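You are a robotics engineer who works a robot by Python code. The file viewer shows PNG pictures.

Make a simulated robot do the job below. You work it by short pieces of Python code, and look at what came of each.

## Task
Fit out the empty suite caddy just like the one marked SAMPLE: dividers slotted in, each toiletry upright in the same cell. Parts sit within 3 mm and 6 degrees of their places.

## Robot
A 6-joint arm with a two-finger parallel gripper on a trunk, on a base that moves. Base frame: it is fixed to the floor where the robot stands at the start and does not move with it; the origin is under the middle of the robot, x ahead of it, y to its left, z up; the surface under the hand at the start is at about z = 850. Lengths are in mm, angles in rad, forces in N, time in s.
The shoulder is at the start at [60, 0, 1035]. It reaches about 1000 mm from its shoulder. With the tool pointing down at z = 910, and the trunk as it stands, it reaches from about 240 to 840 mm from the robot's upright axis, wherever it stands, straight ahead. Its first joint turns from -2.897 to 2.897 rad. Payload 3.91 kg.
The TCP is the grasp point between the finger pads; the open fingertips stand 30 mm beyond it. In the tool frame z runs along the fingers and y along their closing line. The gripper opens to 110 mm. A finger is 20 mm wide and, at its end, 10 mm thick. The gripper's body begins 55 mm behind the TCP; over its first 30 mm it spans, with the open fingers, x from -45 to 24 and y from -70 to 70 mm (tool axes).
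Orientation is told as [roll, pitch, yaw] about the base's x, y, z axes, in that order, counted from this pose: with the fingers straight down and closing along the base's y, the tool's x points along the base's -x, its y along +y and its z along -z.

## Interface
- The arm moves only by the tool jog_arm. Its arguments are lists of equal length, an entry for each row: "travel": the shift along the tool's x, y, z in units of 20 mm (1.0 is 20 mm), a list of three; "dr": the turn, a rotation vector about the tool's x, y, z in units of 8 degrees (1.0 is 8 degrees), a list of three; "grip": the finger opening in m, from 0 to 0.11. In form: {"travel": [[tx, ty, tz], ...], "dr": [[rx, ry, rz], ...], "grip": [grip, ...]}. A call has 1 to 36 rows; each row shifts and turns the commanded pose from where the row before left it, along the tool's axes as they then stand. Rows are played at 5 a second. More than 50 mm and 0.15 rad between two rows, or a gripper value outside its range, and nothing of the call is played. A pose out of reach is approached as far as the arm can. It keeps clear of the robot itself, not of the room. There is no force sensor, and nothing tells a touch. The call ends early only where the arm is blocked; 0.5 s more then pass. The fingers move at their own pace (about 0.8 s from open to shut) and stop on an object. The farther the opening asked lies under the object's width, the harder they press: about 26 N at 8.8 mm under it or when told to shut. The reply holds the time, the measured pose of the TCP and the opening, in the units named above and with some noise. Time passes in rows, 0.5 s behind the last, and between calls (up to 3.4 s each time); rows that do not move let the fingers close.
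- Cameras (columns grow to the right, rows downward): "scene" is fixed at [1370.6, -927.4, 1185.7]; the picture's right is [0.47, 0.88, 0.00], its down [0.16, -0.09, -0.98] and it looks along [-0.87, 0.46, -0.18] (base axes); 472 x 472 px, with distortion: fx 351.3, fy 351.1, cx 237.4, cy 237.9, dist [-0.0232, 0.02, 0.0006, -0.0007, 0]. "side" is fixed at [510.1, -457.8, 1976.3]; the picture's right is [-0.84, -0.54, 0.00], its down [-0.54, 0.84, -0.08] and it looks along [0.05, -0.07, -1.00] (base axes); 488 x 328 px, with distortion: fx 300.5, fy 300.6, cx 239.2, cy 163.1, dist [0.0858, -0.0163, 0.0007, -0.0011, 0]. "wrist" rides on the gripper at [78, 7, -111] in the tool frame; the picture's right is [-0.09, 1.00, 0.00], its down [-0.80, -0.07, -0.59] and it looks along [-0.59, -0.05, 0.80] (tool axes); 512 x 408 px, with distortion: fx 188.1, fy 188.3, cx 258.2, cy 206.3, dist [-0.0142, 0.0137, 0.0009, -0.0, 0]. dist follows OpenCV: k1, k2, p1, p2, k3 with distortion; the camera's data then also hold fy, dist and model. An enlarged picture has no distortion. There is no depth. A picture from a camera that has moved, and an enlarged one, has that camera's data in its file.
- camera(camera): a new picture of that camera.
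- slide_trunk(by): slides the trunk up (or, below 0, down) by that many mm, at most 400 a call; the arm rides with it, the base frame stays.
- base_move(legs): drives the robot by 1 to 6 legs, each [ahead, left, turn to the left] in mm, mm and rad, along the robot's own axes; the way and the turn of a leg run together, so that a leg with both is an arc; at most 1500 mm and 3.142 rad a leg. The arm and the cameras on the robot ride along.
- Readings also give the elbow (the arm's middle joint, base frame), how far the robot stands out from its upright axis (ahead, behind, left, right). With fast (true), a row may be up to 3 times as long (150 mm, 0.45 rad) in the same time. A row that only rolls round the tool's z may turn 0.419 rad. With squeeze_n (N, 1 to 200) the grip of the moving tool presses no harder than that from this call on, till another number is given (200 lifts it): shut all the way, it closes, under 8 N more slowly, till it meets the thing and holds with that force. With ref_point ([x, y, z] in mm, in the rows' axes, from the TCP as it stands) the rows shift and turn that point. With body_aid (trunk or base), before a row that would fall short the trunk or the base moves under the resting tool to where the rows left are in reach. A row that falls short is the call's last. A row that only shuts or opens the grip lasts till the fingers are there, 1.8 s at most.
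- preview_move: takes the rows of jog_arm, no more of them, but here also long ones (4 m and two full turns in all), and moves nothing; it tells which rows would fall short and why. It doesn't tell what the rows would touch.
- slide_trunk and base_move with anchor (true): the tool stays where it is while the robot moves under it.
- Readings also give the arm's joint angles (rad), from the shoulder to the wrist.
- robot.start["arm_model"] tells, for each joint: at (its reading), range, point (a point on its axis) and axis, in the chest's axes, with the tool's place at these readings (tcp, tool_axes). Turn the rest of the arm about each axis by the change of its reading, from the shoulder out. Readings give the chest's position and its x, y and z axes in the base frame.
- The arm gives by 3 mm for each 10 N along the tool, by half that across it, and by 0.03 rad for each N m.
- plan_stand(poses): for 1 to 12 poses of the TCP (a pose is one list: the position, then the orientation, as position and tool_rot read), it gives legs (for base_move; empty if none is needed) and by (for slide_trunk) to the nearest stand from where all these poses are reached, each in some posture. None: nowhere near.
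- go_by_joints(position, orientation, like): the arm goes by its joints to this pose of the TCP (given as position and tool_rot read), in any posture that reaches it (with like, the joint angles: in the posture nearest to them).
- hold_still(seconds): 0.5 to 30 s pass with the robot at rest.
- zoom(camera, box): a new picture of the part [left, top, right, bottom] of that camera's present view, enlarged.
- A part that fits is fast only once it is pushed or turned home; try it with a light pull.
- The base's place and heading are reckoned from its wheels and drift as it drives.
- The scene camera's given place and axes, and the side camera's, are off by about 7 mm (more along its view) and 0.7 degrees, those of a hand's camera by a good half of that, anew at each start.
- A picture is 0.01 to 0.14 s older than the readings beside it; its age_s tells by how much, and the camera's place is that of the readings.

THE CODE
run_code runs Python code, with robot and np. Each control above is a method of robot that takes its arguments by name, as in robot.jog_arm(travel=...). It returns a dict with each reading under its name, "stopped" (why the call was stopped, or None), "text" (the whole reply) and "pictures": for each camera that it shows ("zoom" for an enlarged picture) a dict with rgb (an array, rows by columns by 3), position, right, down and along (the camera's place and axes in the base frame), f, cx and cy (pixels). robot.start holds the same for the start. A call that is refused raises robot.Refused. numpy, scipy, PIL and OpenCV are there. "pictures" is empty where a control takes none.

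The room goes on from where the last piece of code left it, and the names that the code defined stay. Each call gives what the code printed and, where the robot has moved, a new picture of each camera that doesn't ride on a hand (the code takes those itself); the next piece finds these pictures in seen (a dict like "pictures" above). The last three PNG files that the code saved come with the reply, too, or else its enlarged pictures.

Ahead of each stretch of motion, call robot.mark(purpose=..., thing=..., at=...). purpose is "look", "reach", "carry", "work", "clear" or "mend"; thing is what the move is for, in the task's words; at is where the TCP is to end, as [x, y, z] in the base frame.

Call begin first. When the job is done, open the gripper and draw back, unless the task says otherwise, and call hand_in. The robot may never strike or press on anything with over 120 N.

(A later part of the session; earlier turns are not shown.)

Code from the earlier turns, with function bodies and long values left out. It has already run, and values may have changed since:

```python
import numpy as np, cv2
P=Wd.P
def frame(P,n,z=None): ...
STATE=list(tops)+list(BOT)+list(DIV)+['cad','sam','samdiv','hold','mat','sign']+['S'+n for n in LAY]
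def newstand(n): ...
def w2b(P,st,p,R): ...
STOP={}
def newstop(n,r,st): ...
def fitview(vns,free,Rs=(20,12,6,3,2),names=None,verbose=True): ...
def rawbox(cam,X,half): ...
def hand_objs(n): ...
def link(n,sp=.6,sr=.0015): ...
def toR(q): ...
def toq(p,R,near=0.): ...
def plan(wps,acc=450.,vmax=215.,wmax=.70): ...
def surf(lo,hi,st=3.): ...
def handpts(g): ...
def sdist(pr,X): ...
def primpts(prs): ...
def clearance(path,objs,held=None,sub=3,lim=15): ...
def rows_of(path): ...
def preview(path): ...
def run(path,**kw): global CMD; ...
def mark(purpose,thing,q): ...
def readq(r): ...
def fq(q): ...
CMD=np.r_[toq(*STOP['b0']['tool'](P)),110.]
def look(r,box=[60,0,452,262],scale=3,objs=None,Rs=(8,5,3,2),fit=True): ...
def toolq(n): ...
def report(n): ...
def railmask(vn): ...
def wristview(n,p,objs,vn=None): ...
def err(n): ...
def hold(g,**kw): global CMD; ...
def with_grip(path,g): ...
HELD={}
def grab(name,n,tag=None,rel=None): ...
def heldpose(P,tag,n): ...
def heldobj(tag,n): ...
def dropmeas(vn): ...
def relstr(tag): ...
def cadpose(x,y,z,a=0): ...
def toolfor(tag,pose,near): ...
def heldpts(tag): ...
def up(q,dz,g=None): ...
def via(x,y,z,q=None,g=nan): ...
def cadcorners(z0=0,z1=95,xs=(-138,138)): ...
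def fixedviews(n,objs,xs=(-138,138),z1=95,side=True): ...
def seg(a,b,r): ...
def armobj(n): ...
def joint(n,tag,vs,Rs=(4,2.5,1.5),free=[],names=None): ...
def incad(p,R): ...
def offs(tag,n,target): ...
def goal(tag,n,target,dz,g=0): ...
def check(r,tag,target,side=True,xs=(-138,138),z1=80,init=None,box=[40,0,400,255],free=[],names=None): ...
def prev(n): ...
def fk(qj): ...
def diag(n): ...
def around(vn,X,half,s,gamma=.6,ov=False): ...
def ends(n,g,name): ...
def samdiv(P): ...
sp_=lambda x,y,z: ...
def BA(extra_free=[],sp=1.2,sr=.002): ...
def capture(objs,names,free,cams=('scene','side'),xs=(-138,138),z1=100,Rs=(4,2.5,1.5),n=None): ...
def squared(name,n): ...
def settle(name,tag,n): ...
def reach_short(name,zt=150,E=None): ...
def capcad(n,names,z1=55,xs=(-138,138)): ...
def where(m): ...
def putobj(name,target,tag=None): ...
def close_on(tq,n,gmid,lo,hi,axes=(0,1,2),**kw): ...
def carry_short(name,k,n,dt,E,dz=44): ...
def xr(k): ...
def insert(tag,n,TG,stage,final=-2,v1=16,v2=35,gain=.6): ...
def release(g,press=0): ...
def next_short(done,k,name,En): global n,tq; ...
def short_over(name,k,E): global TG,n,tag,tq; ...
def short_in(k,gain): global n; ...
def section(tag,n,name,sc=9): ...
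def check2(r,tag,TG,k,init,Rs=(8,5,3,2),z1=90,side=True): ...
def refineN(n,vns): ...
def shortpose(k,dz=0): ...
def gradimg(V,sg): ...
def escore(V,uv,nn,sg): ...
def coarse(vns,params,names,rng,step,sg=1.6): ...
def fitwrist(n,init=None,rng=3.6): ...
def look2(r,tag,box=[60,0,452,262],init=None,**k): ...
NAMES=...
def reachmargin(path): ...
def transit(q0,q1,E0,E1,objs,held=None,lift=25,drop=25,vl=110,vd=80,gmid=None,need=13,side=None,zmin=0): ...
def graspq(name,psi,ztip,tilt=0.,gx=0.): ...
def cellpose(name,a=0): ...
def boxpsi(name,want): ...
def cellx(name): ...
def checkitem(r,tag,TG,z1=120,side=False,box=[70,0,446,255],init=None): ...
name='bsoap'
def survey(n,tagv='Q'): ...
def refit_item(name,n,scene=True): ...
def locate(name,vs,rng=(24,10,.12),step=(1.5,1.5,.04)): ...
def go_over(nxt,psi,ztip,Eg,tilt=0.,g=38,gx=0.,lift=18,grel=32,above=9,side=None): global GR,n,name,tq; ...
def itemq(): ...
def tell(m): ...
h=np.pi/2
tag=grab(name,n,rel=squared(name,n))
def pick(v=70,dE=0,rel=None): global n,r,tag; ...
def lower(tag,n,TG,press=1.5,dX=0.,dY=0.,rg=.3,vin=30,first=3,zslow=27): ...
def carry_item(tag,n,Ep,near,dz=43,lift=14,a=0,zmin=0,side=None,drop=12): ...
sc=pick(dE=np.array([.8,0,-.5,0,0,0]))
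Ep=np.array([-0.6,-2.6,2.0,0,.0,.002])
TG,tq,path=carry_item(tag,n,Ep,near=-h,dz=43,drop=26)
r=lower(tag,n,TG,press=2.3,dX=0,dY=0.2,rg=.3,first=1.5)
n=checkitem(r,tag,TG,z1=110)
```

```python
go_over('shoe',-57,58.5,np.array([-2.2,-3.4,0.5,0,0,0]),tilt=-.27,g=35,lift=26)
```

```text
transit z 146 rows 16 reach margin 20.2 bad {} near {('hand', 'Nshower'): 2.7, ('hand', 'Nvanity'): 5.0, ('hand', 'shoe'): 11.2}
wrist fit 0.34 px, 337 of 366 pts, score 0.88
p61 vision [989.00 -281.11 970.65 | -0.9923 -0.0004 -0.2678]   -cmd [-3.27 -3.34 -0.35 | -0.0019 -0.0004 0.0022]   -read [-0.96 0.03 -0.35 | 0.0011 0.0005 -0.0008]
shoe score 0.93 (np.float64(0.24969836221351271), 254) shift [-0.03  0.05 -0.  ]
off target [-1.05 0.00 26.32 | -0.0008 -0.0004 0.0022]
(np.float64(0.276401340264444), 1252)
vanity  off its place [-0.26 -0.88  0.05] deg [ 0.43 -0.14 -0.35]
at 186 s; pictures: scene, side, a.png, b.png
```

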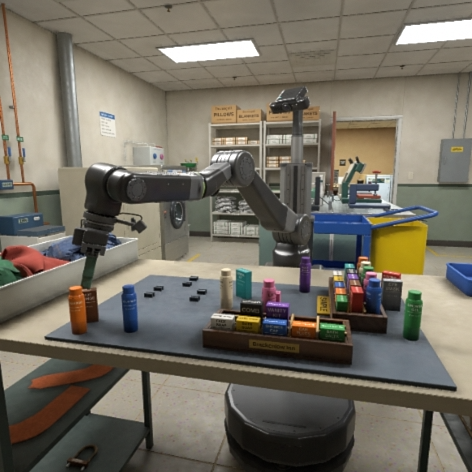

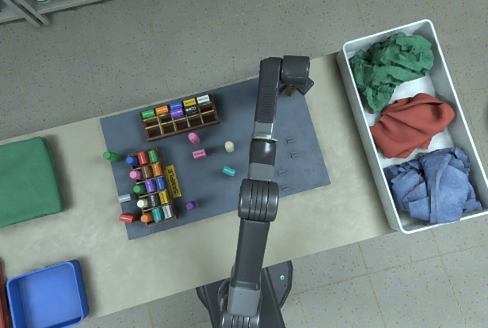

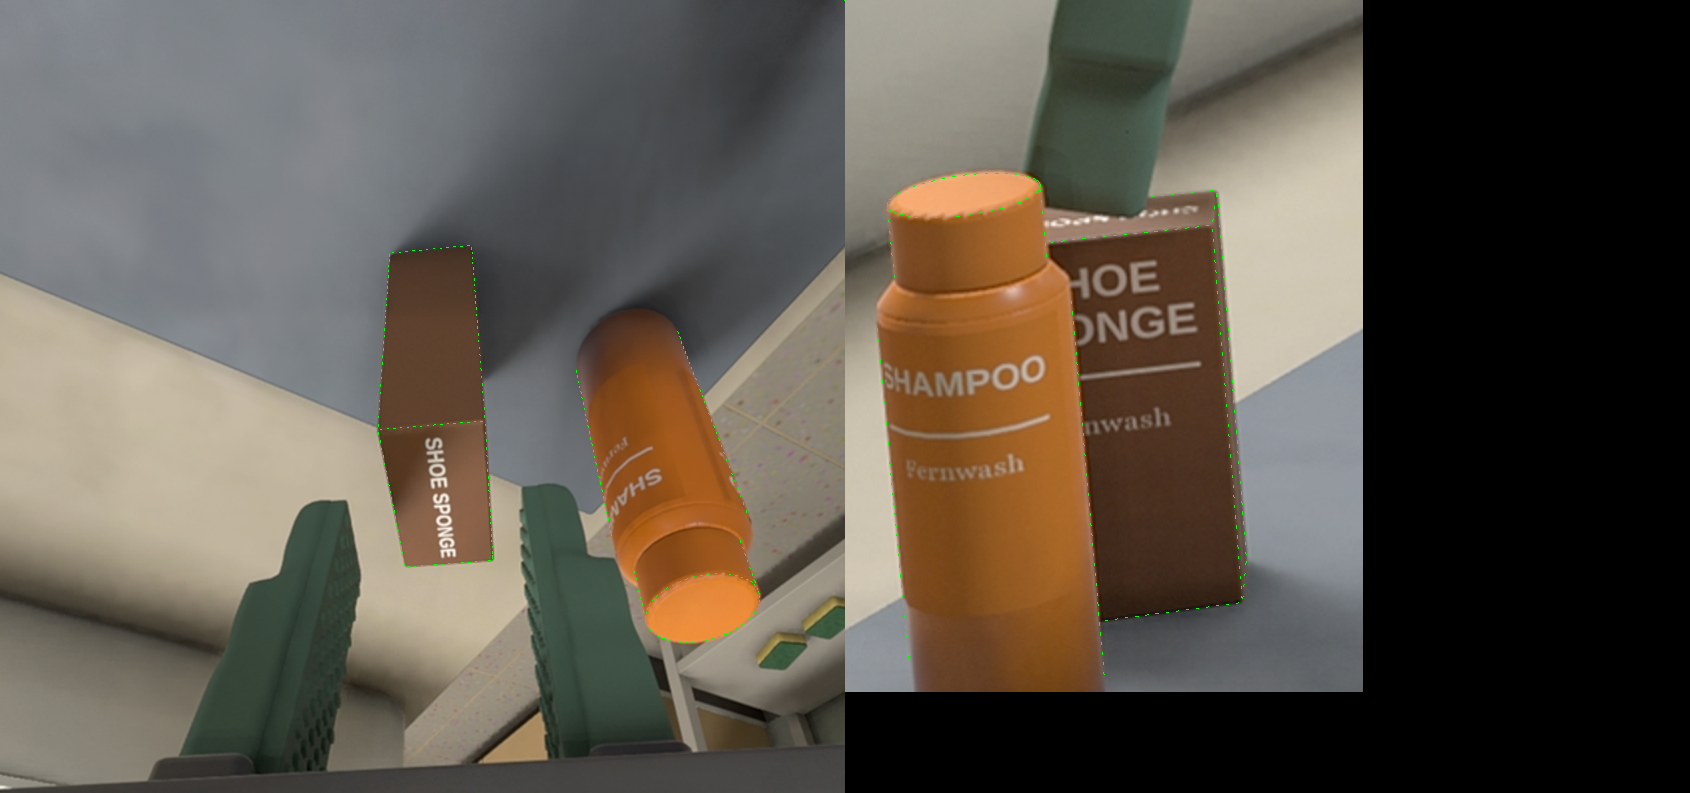

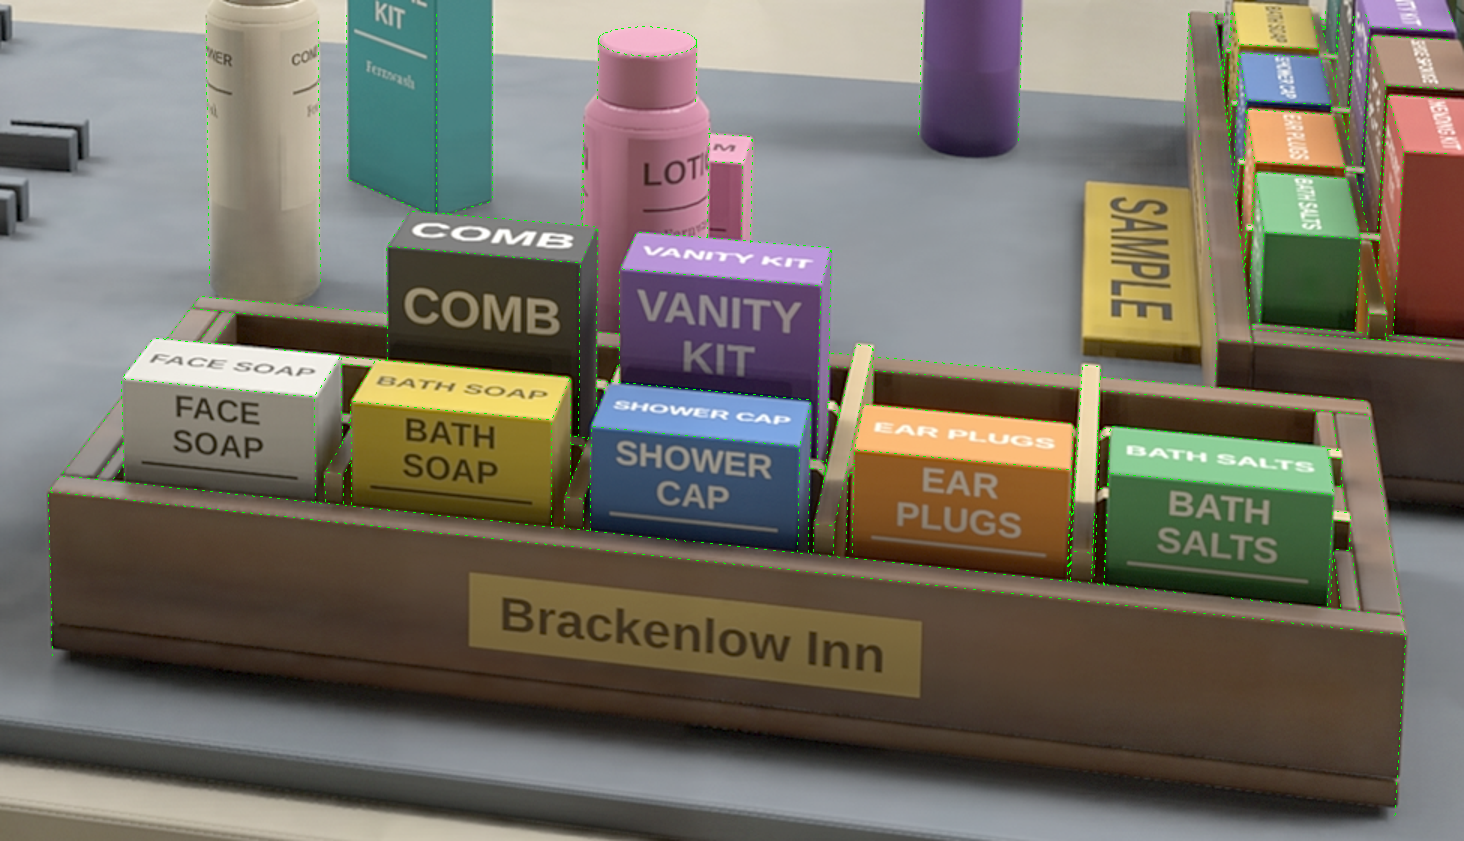

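```python
sc=pick(dE=np.array([.2,0.2,.3,0,0,0]))
Ep=np.array([-0.6,-2.7,2.0,0,.0,-.002])
for sd in (None,(950,-150)):
    try:
        TG,tq,path=carry_item(tag,n,Ep,near=h,dz=43,drop=26,side=sd); print(preview(path))
    except AssertionError as e: print('bad')
```

```text
descent {('hand', 'shoe'): (6.3, 1.0), ('hand', 'orange'): (11.6, 3.0)}
grip 20.4
wrist fit 0.34 px, 197 of 223 pts, score 0.87
p62 vision [991.28 -279.65 943.82 | -0.9915 0.0008 -0.2642]   -cmd [-1.84 -1.69 -0.56 | -0.0010 0.0006 0.0069]   -read [0.64 -0.98 0.02 | -0.0001 0.0017 -0.0012]
held score 0.8234537405722553 [np.float64(-0.4), np.float64(-0.2), np.float64(-0.4)]
transit z 201 rows 23 reach margin 17.7 bad {} near {('held', 'mat'): 0.5, ('held', 'NL1'): 7.4, ('held', 'NL2'): 7.4, ('held', 'Ns4'): 7.4, ('held', 'Ns2'): 7.4, ('held', 'Nvanity'): 7.9}
place [1003.87 183.14 951.34 | 1.5725 -0.0000 -0.2642]
every row is in reach
transit z 193 rows 24 reach margin 20.6 bad {} near {('held', 'mat'): 0.5, ('held', 'NL1'): 7.4, ('held', 'NL2'): 7.4, ('held', 'Ns4'): 7.4, ('held', 'Ns2'): 7.4, ('held', 'Nvanity'): 7.9}
place [1003.87 183.14 951.34 | 1.5725 -0.0000 -0.2642]
every row is in reach
at 187 s; pictures: scene, side, c.png
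```

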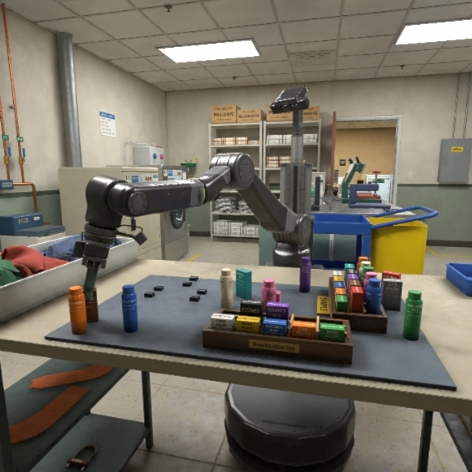

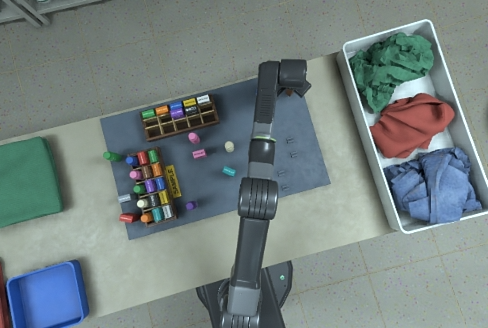

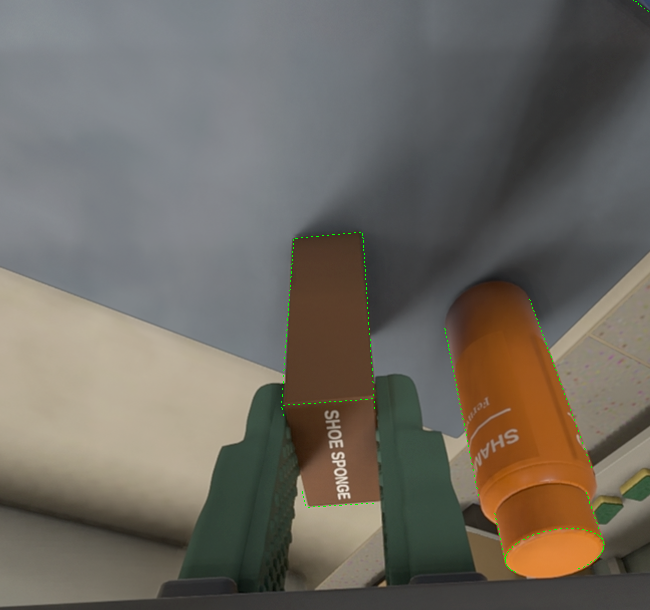

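```python
mark('carry',NAMES[name],tq); r=run(path); n=checkitem(r,tag,TG,z1=140)
```

```text
wrist fit 0.48 px, 2249 of 2405 pts, score 0.92
p63 vision [1001.55 183.36 992.38 | 1.5738 -0.0032 -0.2619]   -cmd [-2.92 -2.48 0.04 | 0.0013 -0.0032 0.0004]   -read [1.89 -0.47 0.04 | 0.0024 -0.0001 -0.0003]
joint (np.float64(0.4575907441091245), 2500) {'Wp63': (98, np.float64(0.44)), 'Cp63': (156, np.float64(0.22))}
p63 vision [1001.55 183.34 992.38 | 1.5738 -0.0031 -0.2621]   -cmd [-2.92 -2.49 0.04 | 0.0013 -0.0031 0.0001]   -read [1.89 -0.48 0.04 | 0.0024 0.0000 -0.0006]
in tool: t=[14.76 -0.37 85.5 ]  x-axis=[-0.9643, 0.0042, 0.2647] z-axis=[-0.2646, 0.0078, -0.9643]
off (caddy axes): dp [-0.72  2.42 41.05]  drot [-0.0047, 0.0058, 0.006]
at 193 s; pictures: scene, side, a.png
```

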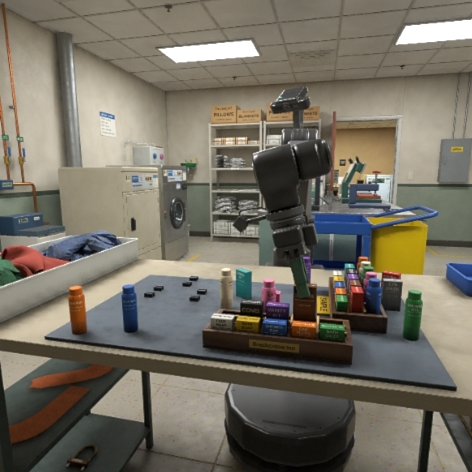

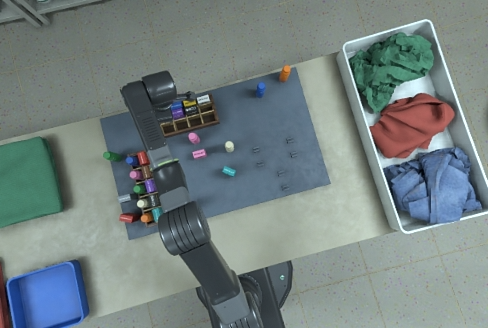

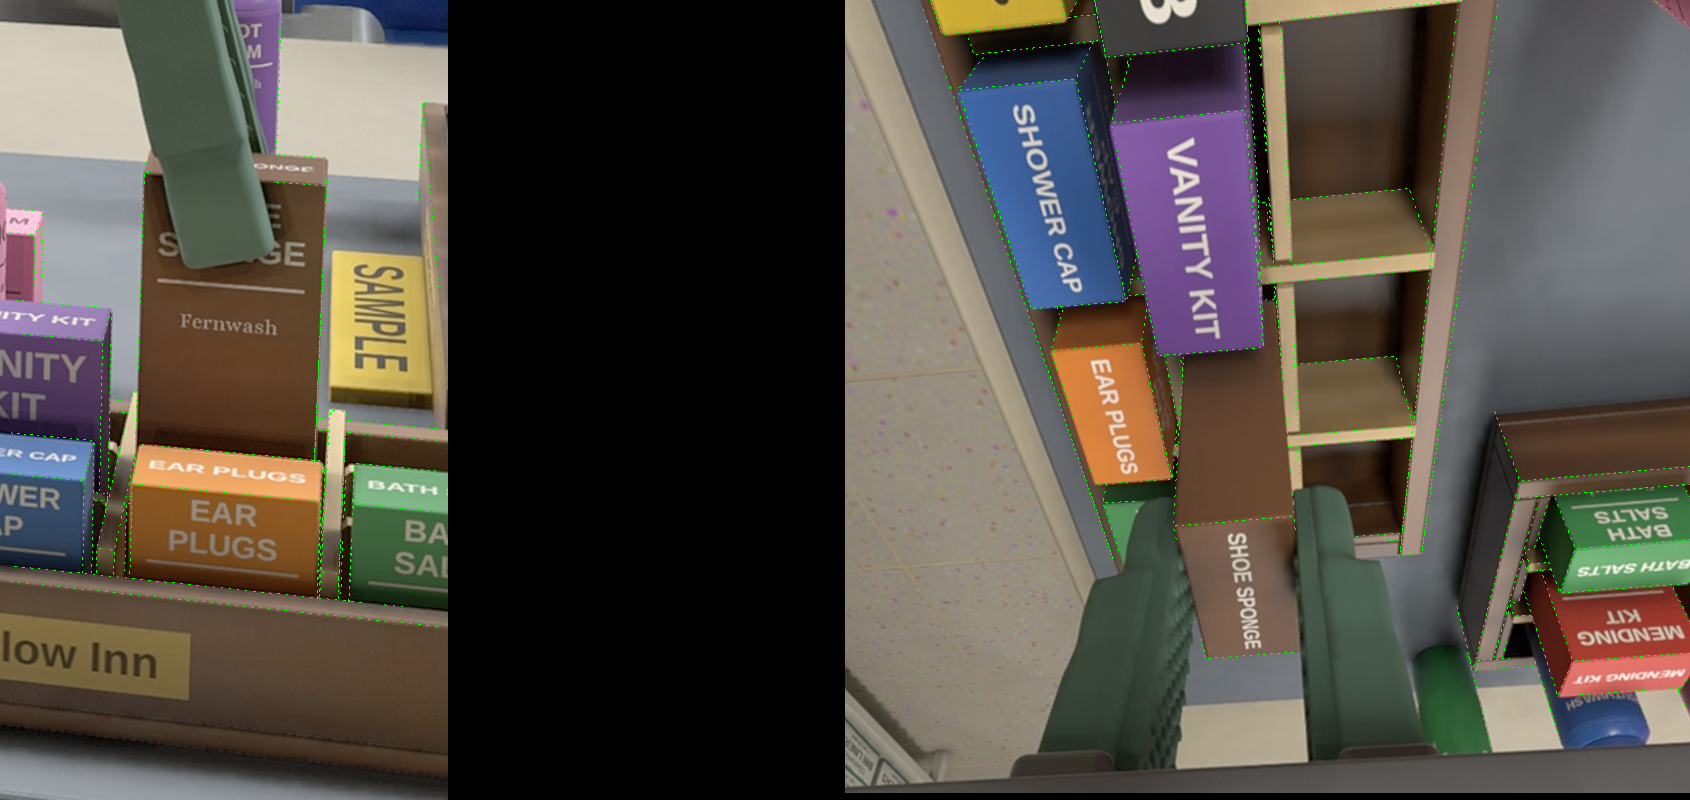

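```python
def nudge(tag,n,TG,first=2,dX=0.,dY=0.,rg=.3):
    q=toolq(n); o,Q=STOP[n]['tool'](P); pb=heldpose(P,tag,n)[0]; t=Q.T@(pb-o); here=pb[2]-TG[0][2]
    g=goal(tag,n,TG,here-first); d=g-CMD; d[3:6]*=rg; d[6]=0
    d[:3]=(TG[0]+[0,0,here-first]-toR(q+d[:6])@t-q[:3])-[dX,dY,0]
    print('correction',d[:3].round(2),d[3:6].round(4).tolist(),'here',round(here,1))
    return run(plan([(CMD,0,0),(CMD+d,0,25)]))
r=nudge(tag,n,TG,first=2.5,dX=.4); n=checkitem(r,tag,TG,z1=140)
```

```text
correction [ 2.13  0.58 -2.51] [-0.002, -0.0014, -0.0017] here 41.1
wrist fit 0.46 px, 2208 of 2417 pts, score 0.93
p64 vision [1004.16 182.85 990.36 | 1.5733 -0.0031 -0.2617]   -cmd [-2.44 -3.57 0.53 | 0.0027 -0.0016 0.0023]   -read [-0.29 -0.23 -1.49 | 0.0019 0.0001 -0.0001]
joint (np.float64(0.4405582554545996), 2463) {'Wp64': (96, np.float64(0.4)), 'Cp64': (153, np.float64(0.22))}
p64 vision [1004.16 182.84 990.36 | 1.5733 -0.0030 -0.2617]   -cmd [-2.43 -3.57 0.53 | 0.0028 -0.0016 0.0022]   -read [-0.29 -0.24 -1.49 | 0.0019 0.0001 -0.0002]
in tool: t=[14.59 -0.82 85.65]  x-axis=[-0.9653, -0.0009, 0.2612] z-axis=[-0.2612, 0.0165, -0.9651]
off (caddy axes): dp [-1.06 -0.65 38.92]  drot [-0.0135, 0.0026, 0.0004]
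at 194 s; pictures: scene, side, a.png
```

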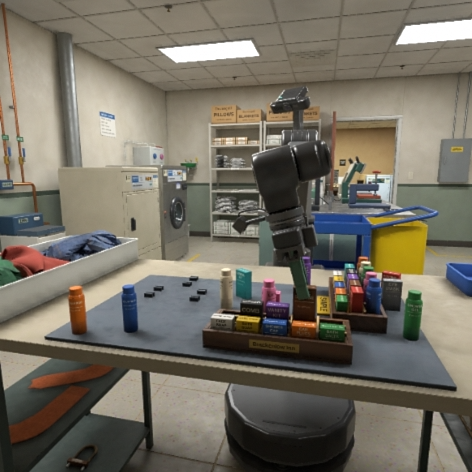

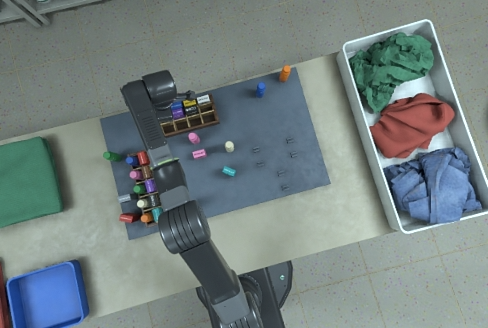

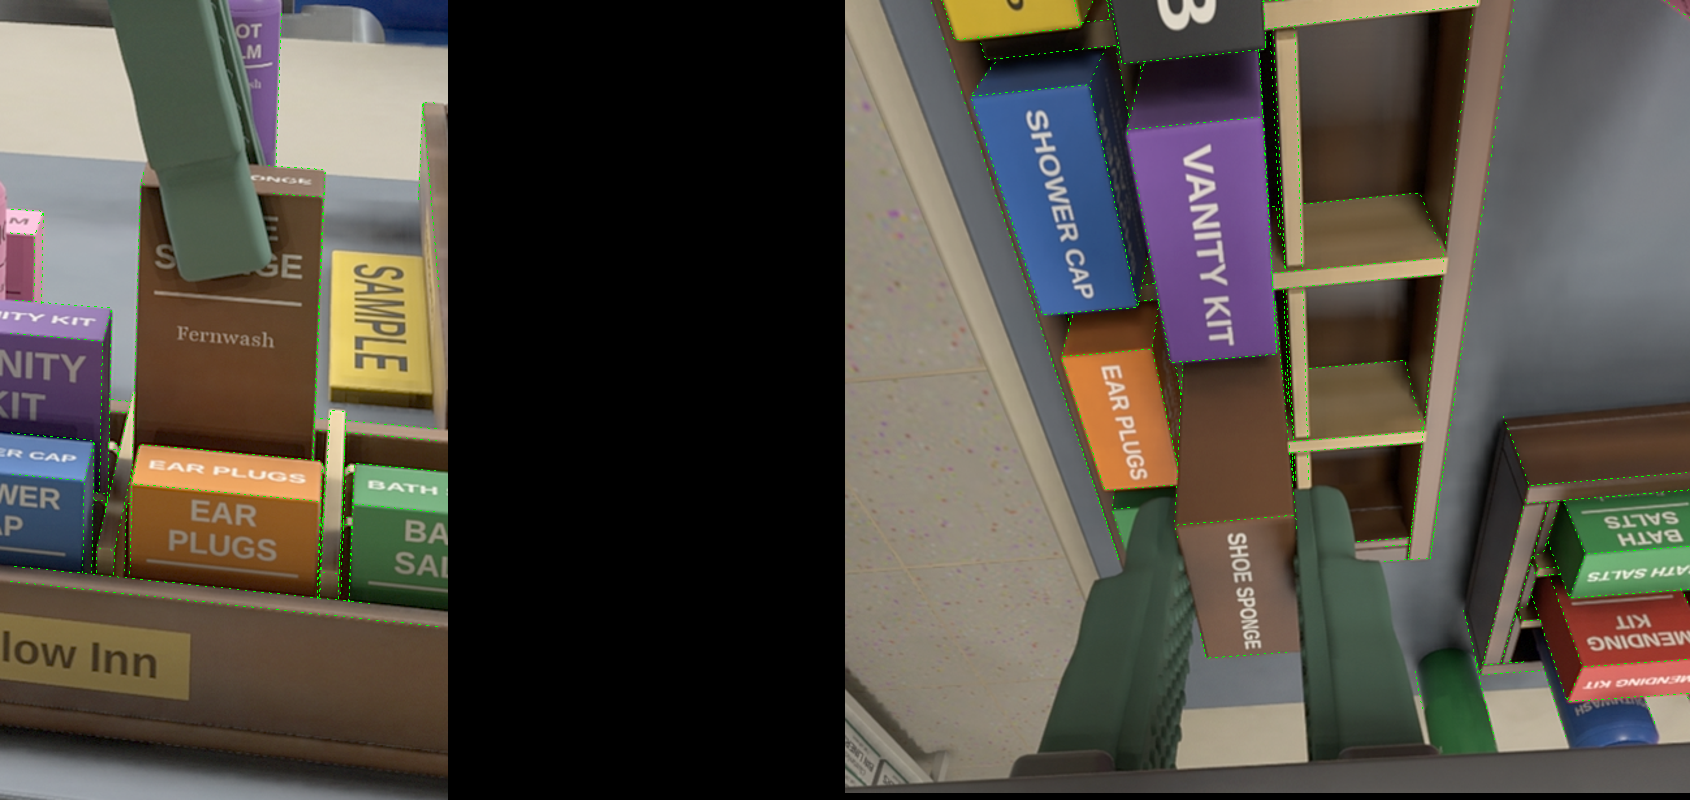

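```python
r=lower(tag,n,TG,press=2.0,dX=.1,dY=0.4,rg=.2,first=1.5); n=checkitem(r,tag,TG,z1=110)
```

```text
correction [-0.52  0.61 -1.5 ] [-0.0004, -0.0027, -0.0005] here 38.9
wrist fit 0.57 px, 1883 of 2073 pts, score 0.90
p65 vision [1005.02 182.83 951.64 | 1.5727 -0.0021 -0.2618]   -cmd [-1.06 -4.20 2.74 | 0.0026 0.0021 0.0026]   -read [1.46 -0.26 0.96 | 0.0016 -0.0009 0.0017]
joint (np.float64(0.5629705606010303), 2009) {'Wp65': (47, np.float64(0.57)), 'Cp65': (78, np.float64(0.16))}
p65 vision [1005.02 182.84 951.63 | 1.5727 -0.0021 -0.2618]   -cmd [-1.06 -4.19 2.74 | 0.0026 0.0020 0.0026]   -read [1.46 -0.25 0.95 | 0.0016 -0.0009 0.0017]
in tool: t=[14.38 -1.12 85.84]  x-axis=[-0.9657, -0.0031, 0.2596] z-axis=[-0.2596, 0.0195, -0.9655]
off (caddy axes): dp [-0.8  -1.89  0.07]  drot [-0.0174, 0.0008, -0.0026]
at 196 s; pictures: scene, side, a.png
```

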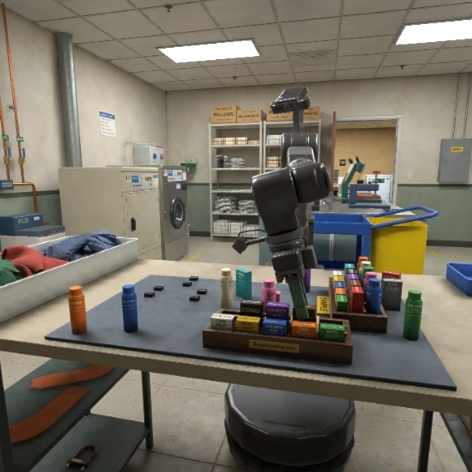

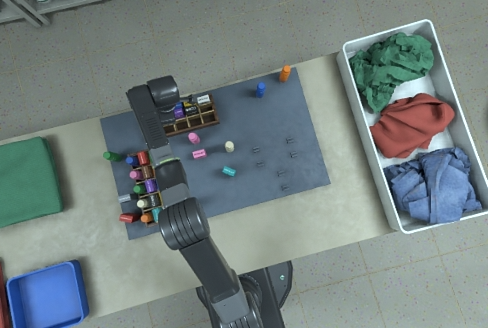

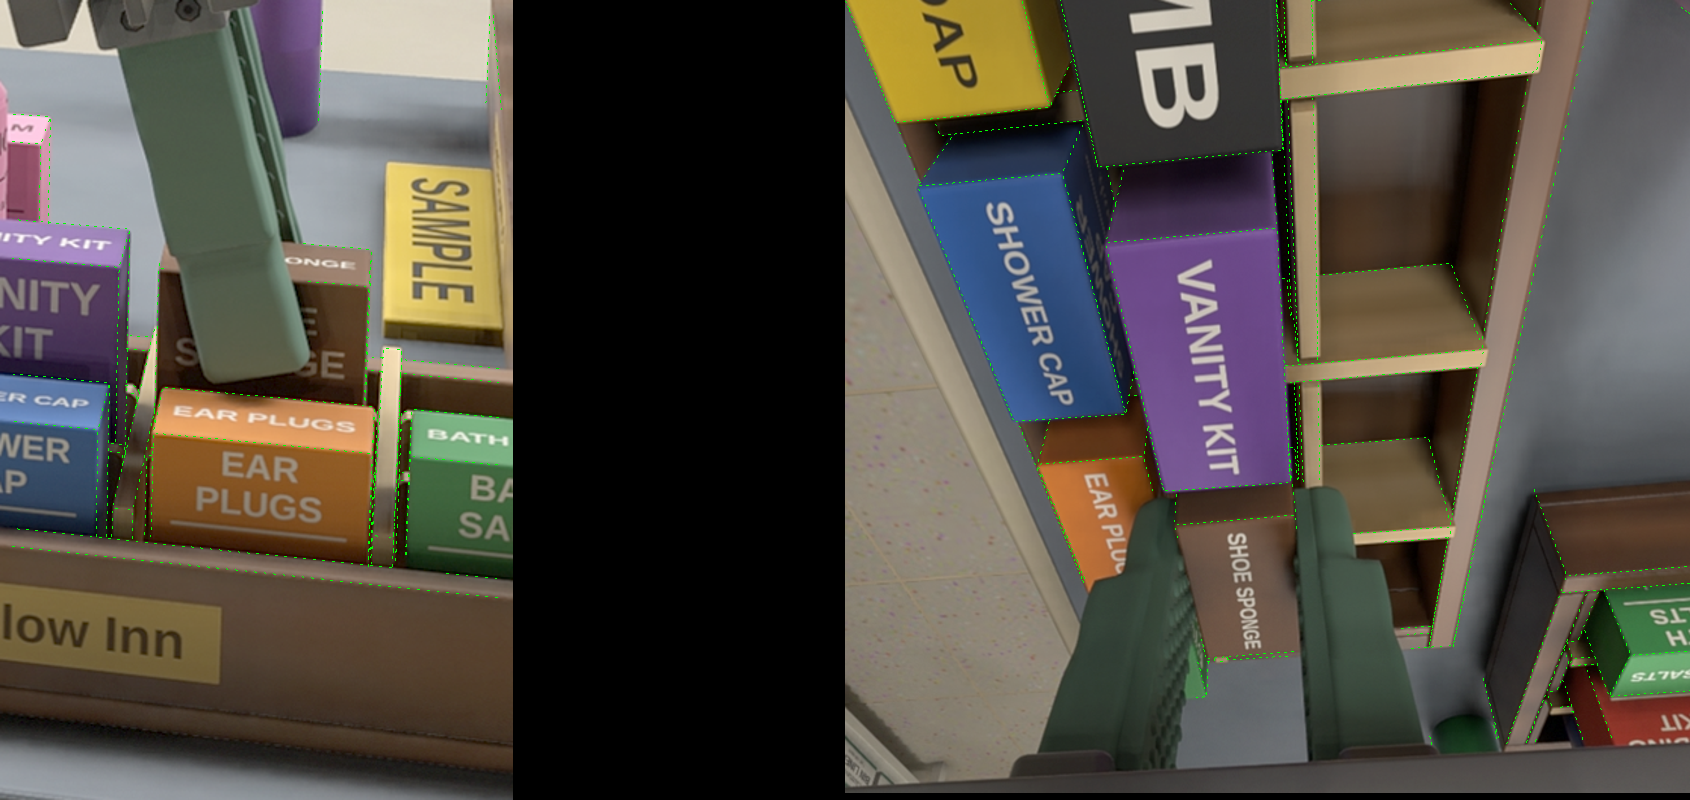

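```python
go_over('dental',53,56,np.array([-2.6,-2.6,2.0,0,0,0]),lift=26)
```

```text
transit z 143 rows 13 reach margin 58.8 bad {} near {('hand', 'Near'): 2.4, ('hand', 'Nshoe'): 4.8, ('hand', 'dental'): 12.2, ('hand', 'Nvanity'): 13.9}
wrist fit 0.34 px, 404 of 414 pts, score 0.91
p66 vision [759.92 20.34 970.44 | 0.9122 -0.0037 -0.0007]   -cmd [-0.84 -0.89 2.52 | -0.0001 -0.0037 -0.0007]   -read [-0.38 -0.33 0.15 | 0.0024 0.0000 0.0022]
dental score 0.92 (np.float64(0.3029490193483171), 262) shift [ 0.01  0.01 -0.  ]
off target [1.75 1.70 27.52 | 0.0007 -0.0037 -0.0007]
(np.float64(0.3037407903364677), 1207)
shoe    off its place [-1.45 -1.27  0.08] deg [0.27 0.22 0.33]
at 200 s; pictures: scene, side, a.png, b.png
```

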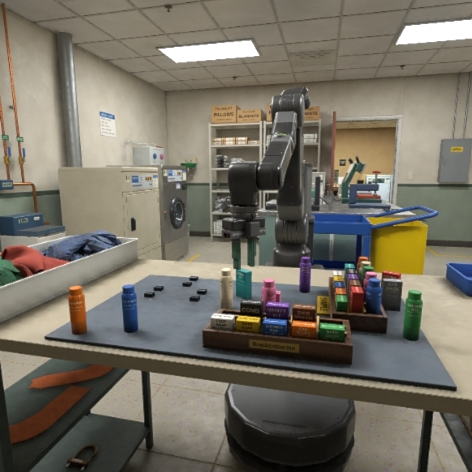

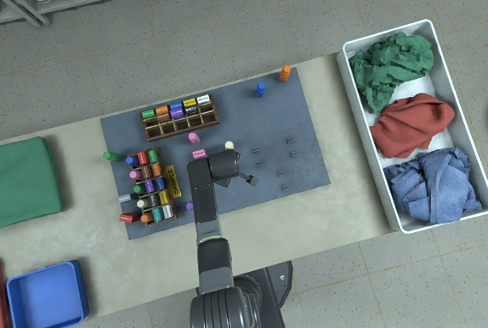

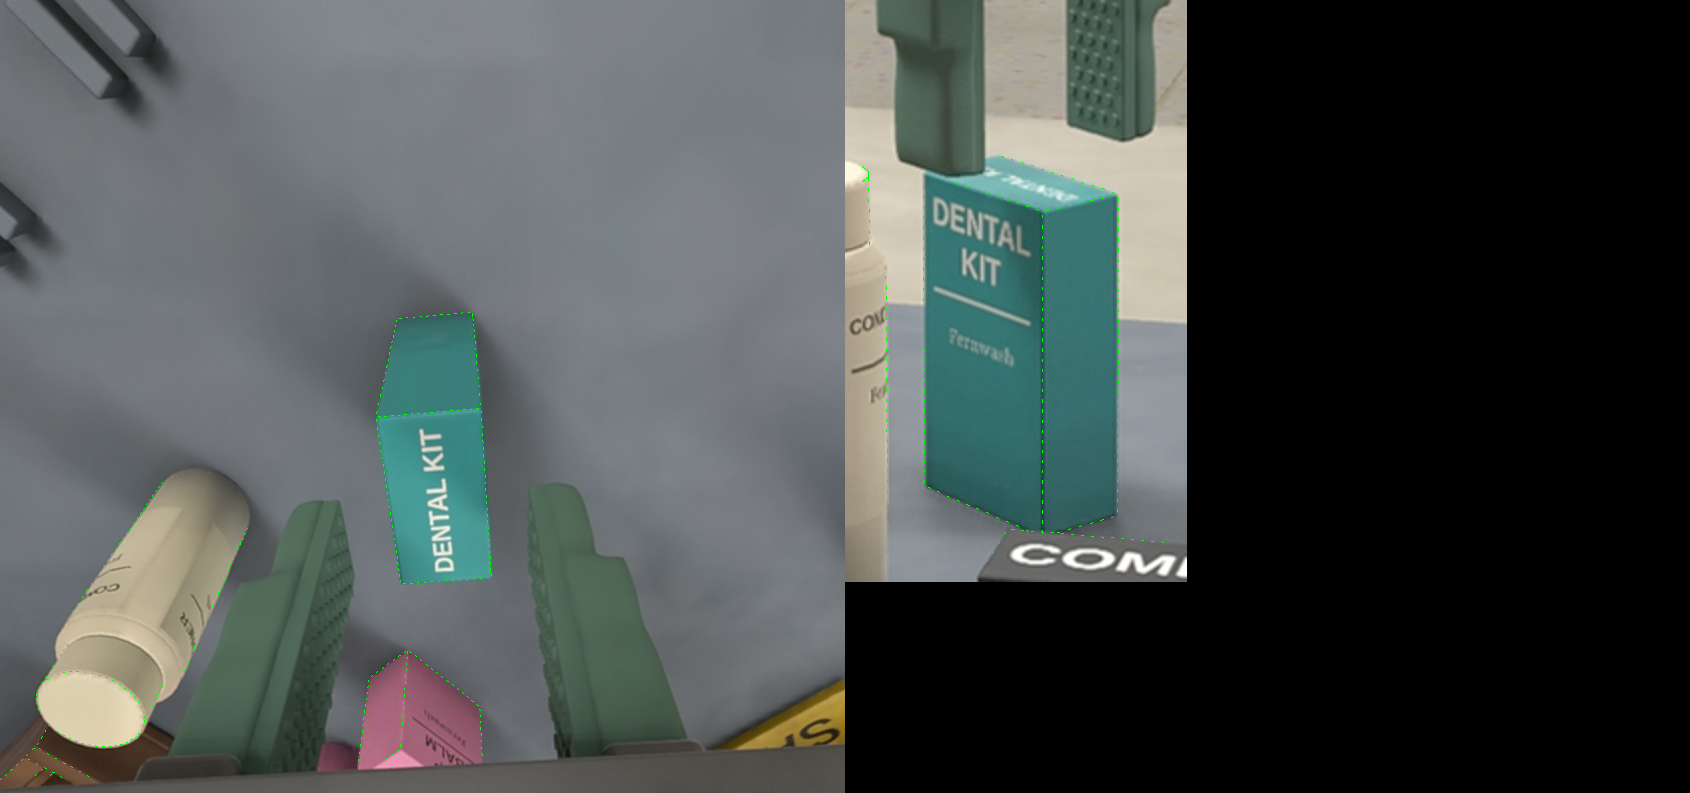

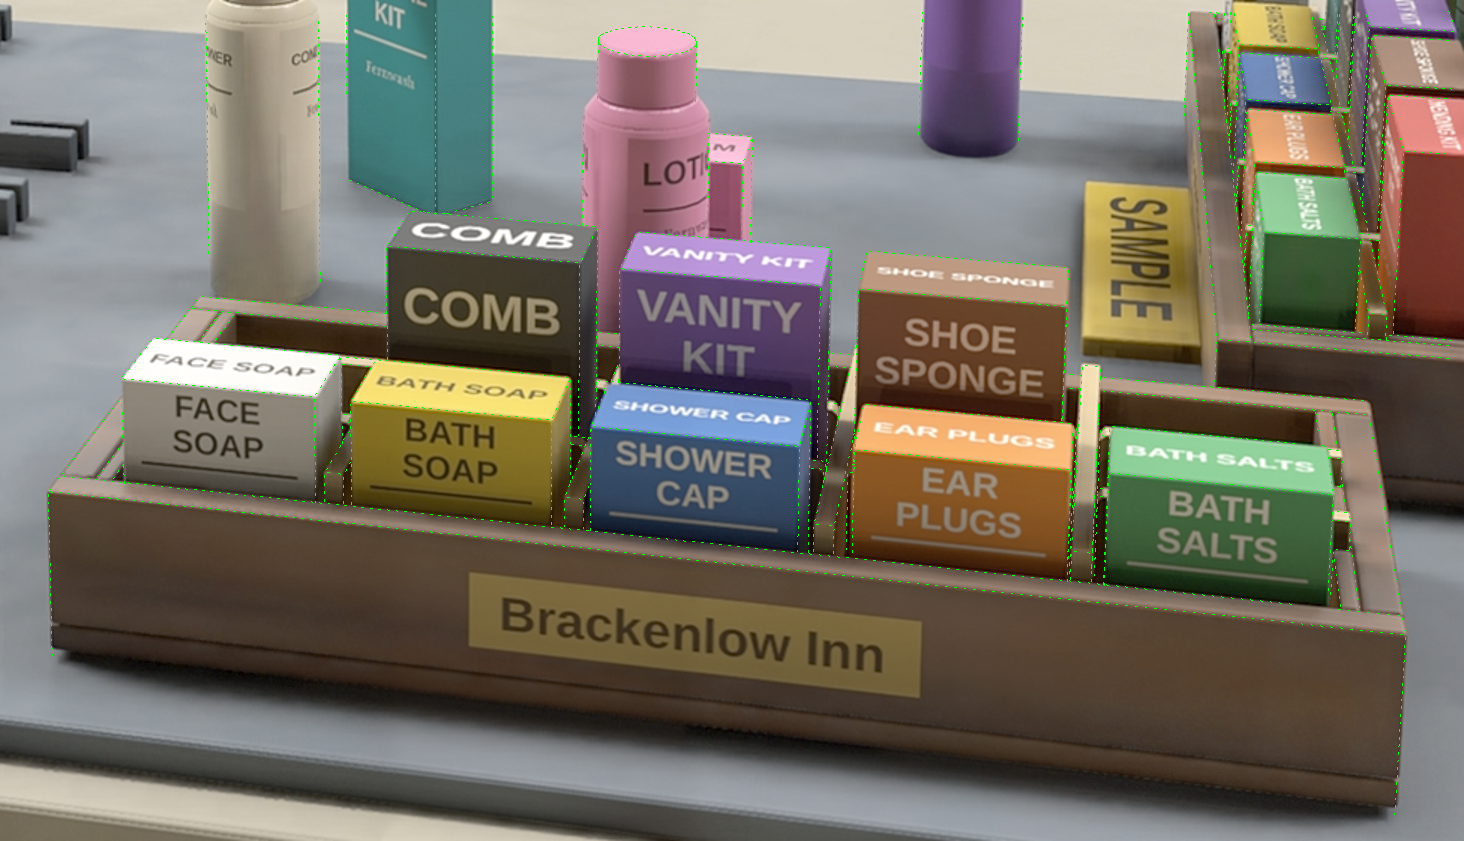

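```python
sc=pick(dE=np.array([-.4,-1.0,-1.2,0,0,0]))
assert 19.5<r['gripper_width']<22.5 and sc>.7
Ep=np.array([-0.9,-3.0,1.0,0,.002,.002])
TG,tq,path=carry_item(tag,n,Ep,near=-h,dz=43,drop=26)
assert reachmargin(path)>5
mark('carry',NAMES[name],tq); r=run(path); n=checkitem(r,tag,TG,z1=140)
```

```text
descent {('hand', 'dental'): (7.8, 1.0)}
grip 20.4
wrist fit 0.32 px, 154 of 161 pts, score 0.93
p67 vision [757.93 17.89 942.66 | 0.9108 -0.0008 -0.0012]   -cmd [-1.48 -2.64 1.06 | -0.0007 -0.0026 -0.0016]   -read [0.49 -0.29 -0.92 | 0.0010 0.0020 0.0016]
held score 0.8807730273299712 [np.float64(-0.0), np.float64(0.2), np.float64(0.8)]
transit z 203 rows 23 reach margin 38.4 bad {} near {('held', 'mat'): -0.8, ('held', 'Ns3'): 7.2, ('held', 'NL1'): 7.4, ('held', 'NL2'): 7.4, ('held', 'Ncomb'): 7.6, ('held', 'Nface'): 7.7}
place [1003.79 41.67 951.46 | -1.5689 -0.0000 -0.0012]
wrist fit 0.45 px, 1618 of 1759 pts, score 0.89
p68 vision [1002.93 41.50 994.35 | -1.5659 0.0013 0.0007]   -cmd [-1.76 -3.17 0.89 | 0.0030 0.0033 0.0039]   -read [0.09 -0.09 1.08 | 0.0013 -0.0009 -0.0008]
joint (np.float64(0.42325148861945466), 1839) {'Wp68': (78, np.float64(0.33)), 'Cp68': (153, np.float64(0.37))}
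p68 vision [1002.96 41.52 994.28 | -1.5659 0.0017 0.0005]   -cmd [-1.73 -3.15 0.82 | 0.0030 0.0037 0.0037]   -read [0.12 -0.07 1.00 | 0.0013 -0.0006 -0.0010]
in tool: t=[-0.63  0.2  86.72]  x-axis=[1.0, 0.0023, -0.004] z-axis=[-0.004, -0.0028, -1.0]
off (caddy axes): dp [ 0.    0.97 42.63]  drot [-0.0011, -0.0045, 0.0007]
at 206 s; pictures: scene, side, c.png, a.png
```

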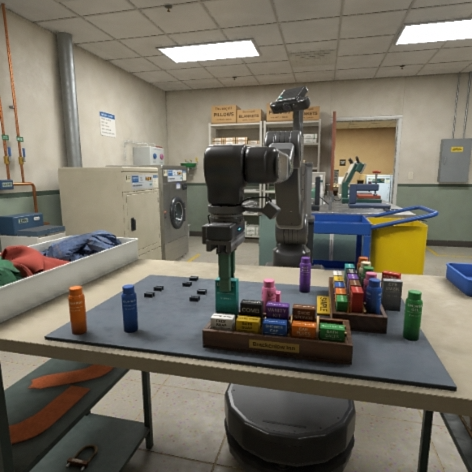

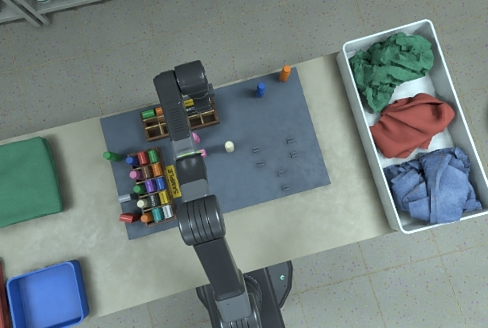

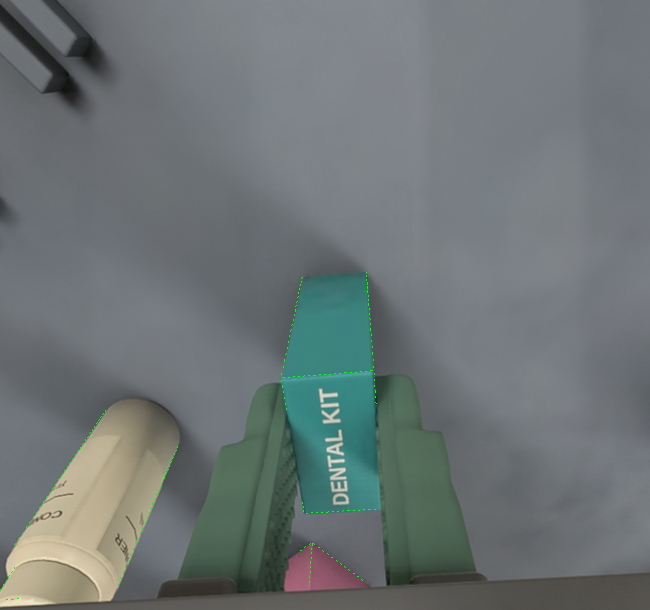

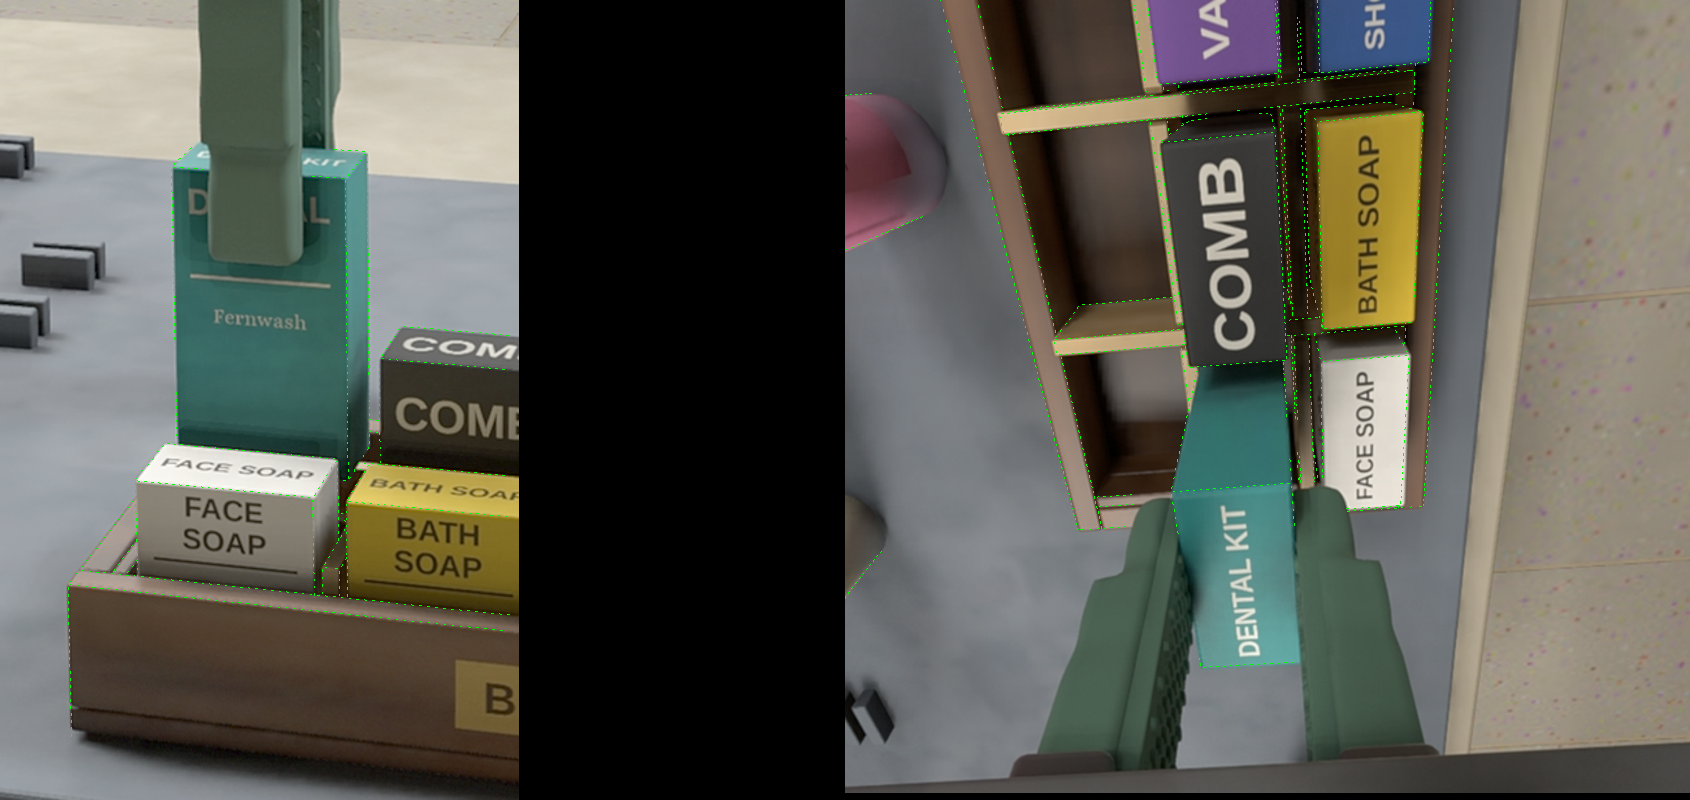

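```python
r=lower(tag,n,TG,press=2.2,dX=.5,dY=0.,rg=.2,first=2); n=checkitem(r,tag,TG,z1=110)
```

```text
correction [ 0.49  0.08 -2.  ] [-0.0001, 0.0002, -0.0009] here 42.6
wrist fit 0.58 px, 1549 of 1683 pts, score 0.87
p69 vision [1003.18 40.86 951.29 | -1.5643 -0.0035 -0.0010]   -cmd [-2.00 -3.89 2.66 | 0.0048 -0.0017 0.0032]   -read [0.39 0.52 -0.92 | 0.0020 -0.0057 -0.0005]
joint (np.float64(0.5158529053698602), 1672) {'Wp69': (67, np.float64(0.22)), 'Cp69': (83, np.float64(0.31))}
p69 vision [1003.14 40.85 951.26 | -1.5642 -0.0047 -0.0011]   -cmd [-2.03 -3.90 2.64 | 0.0049 -0.0029 0.0030]   -read [0.36 0.52 -0.95 | 0.0020 -0.0069 -0.0006]
in tool: t=[-0.5   0.57 86.29]  x-axis=[1.0, -0.0009, -0.0042] z-axis=[-0.0042, -0.0066, -1.0]
off (caddy axes): dp [-0.67 -0.13  0.05]  drot [-0.0112, -0.0031, 0.0056]
at 208 s; pictures: scene, side, a.png
```

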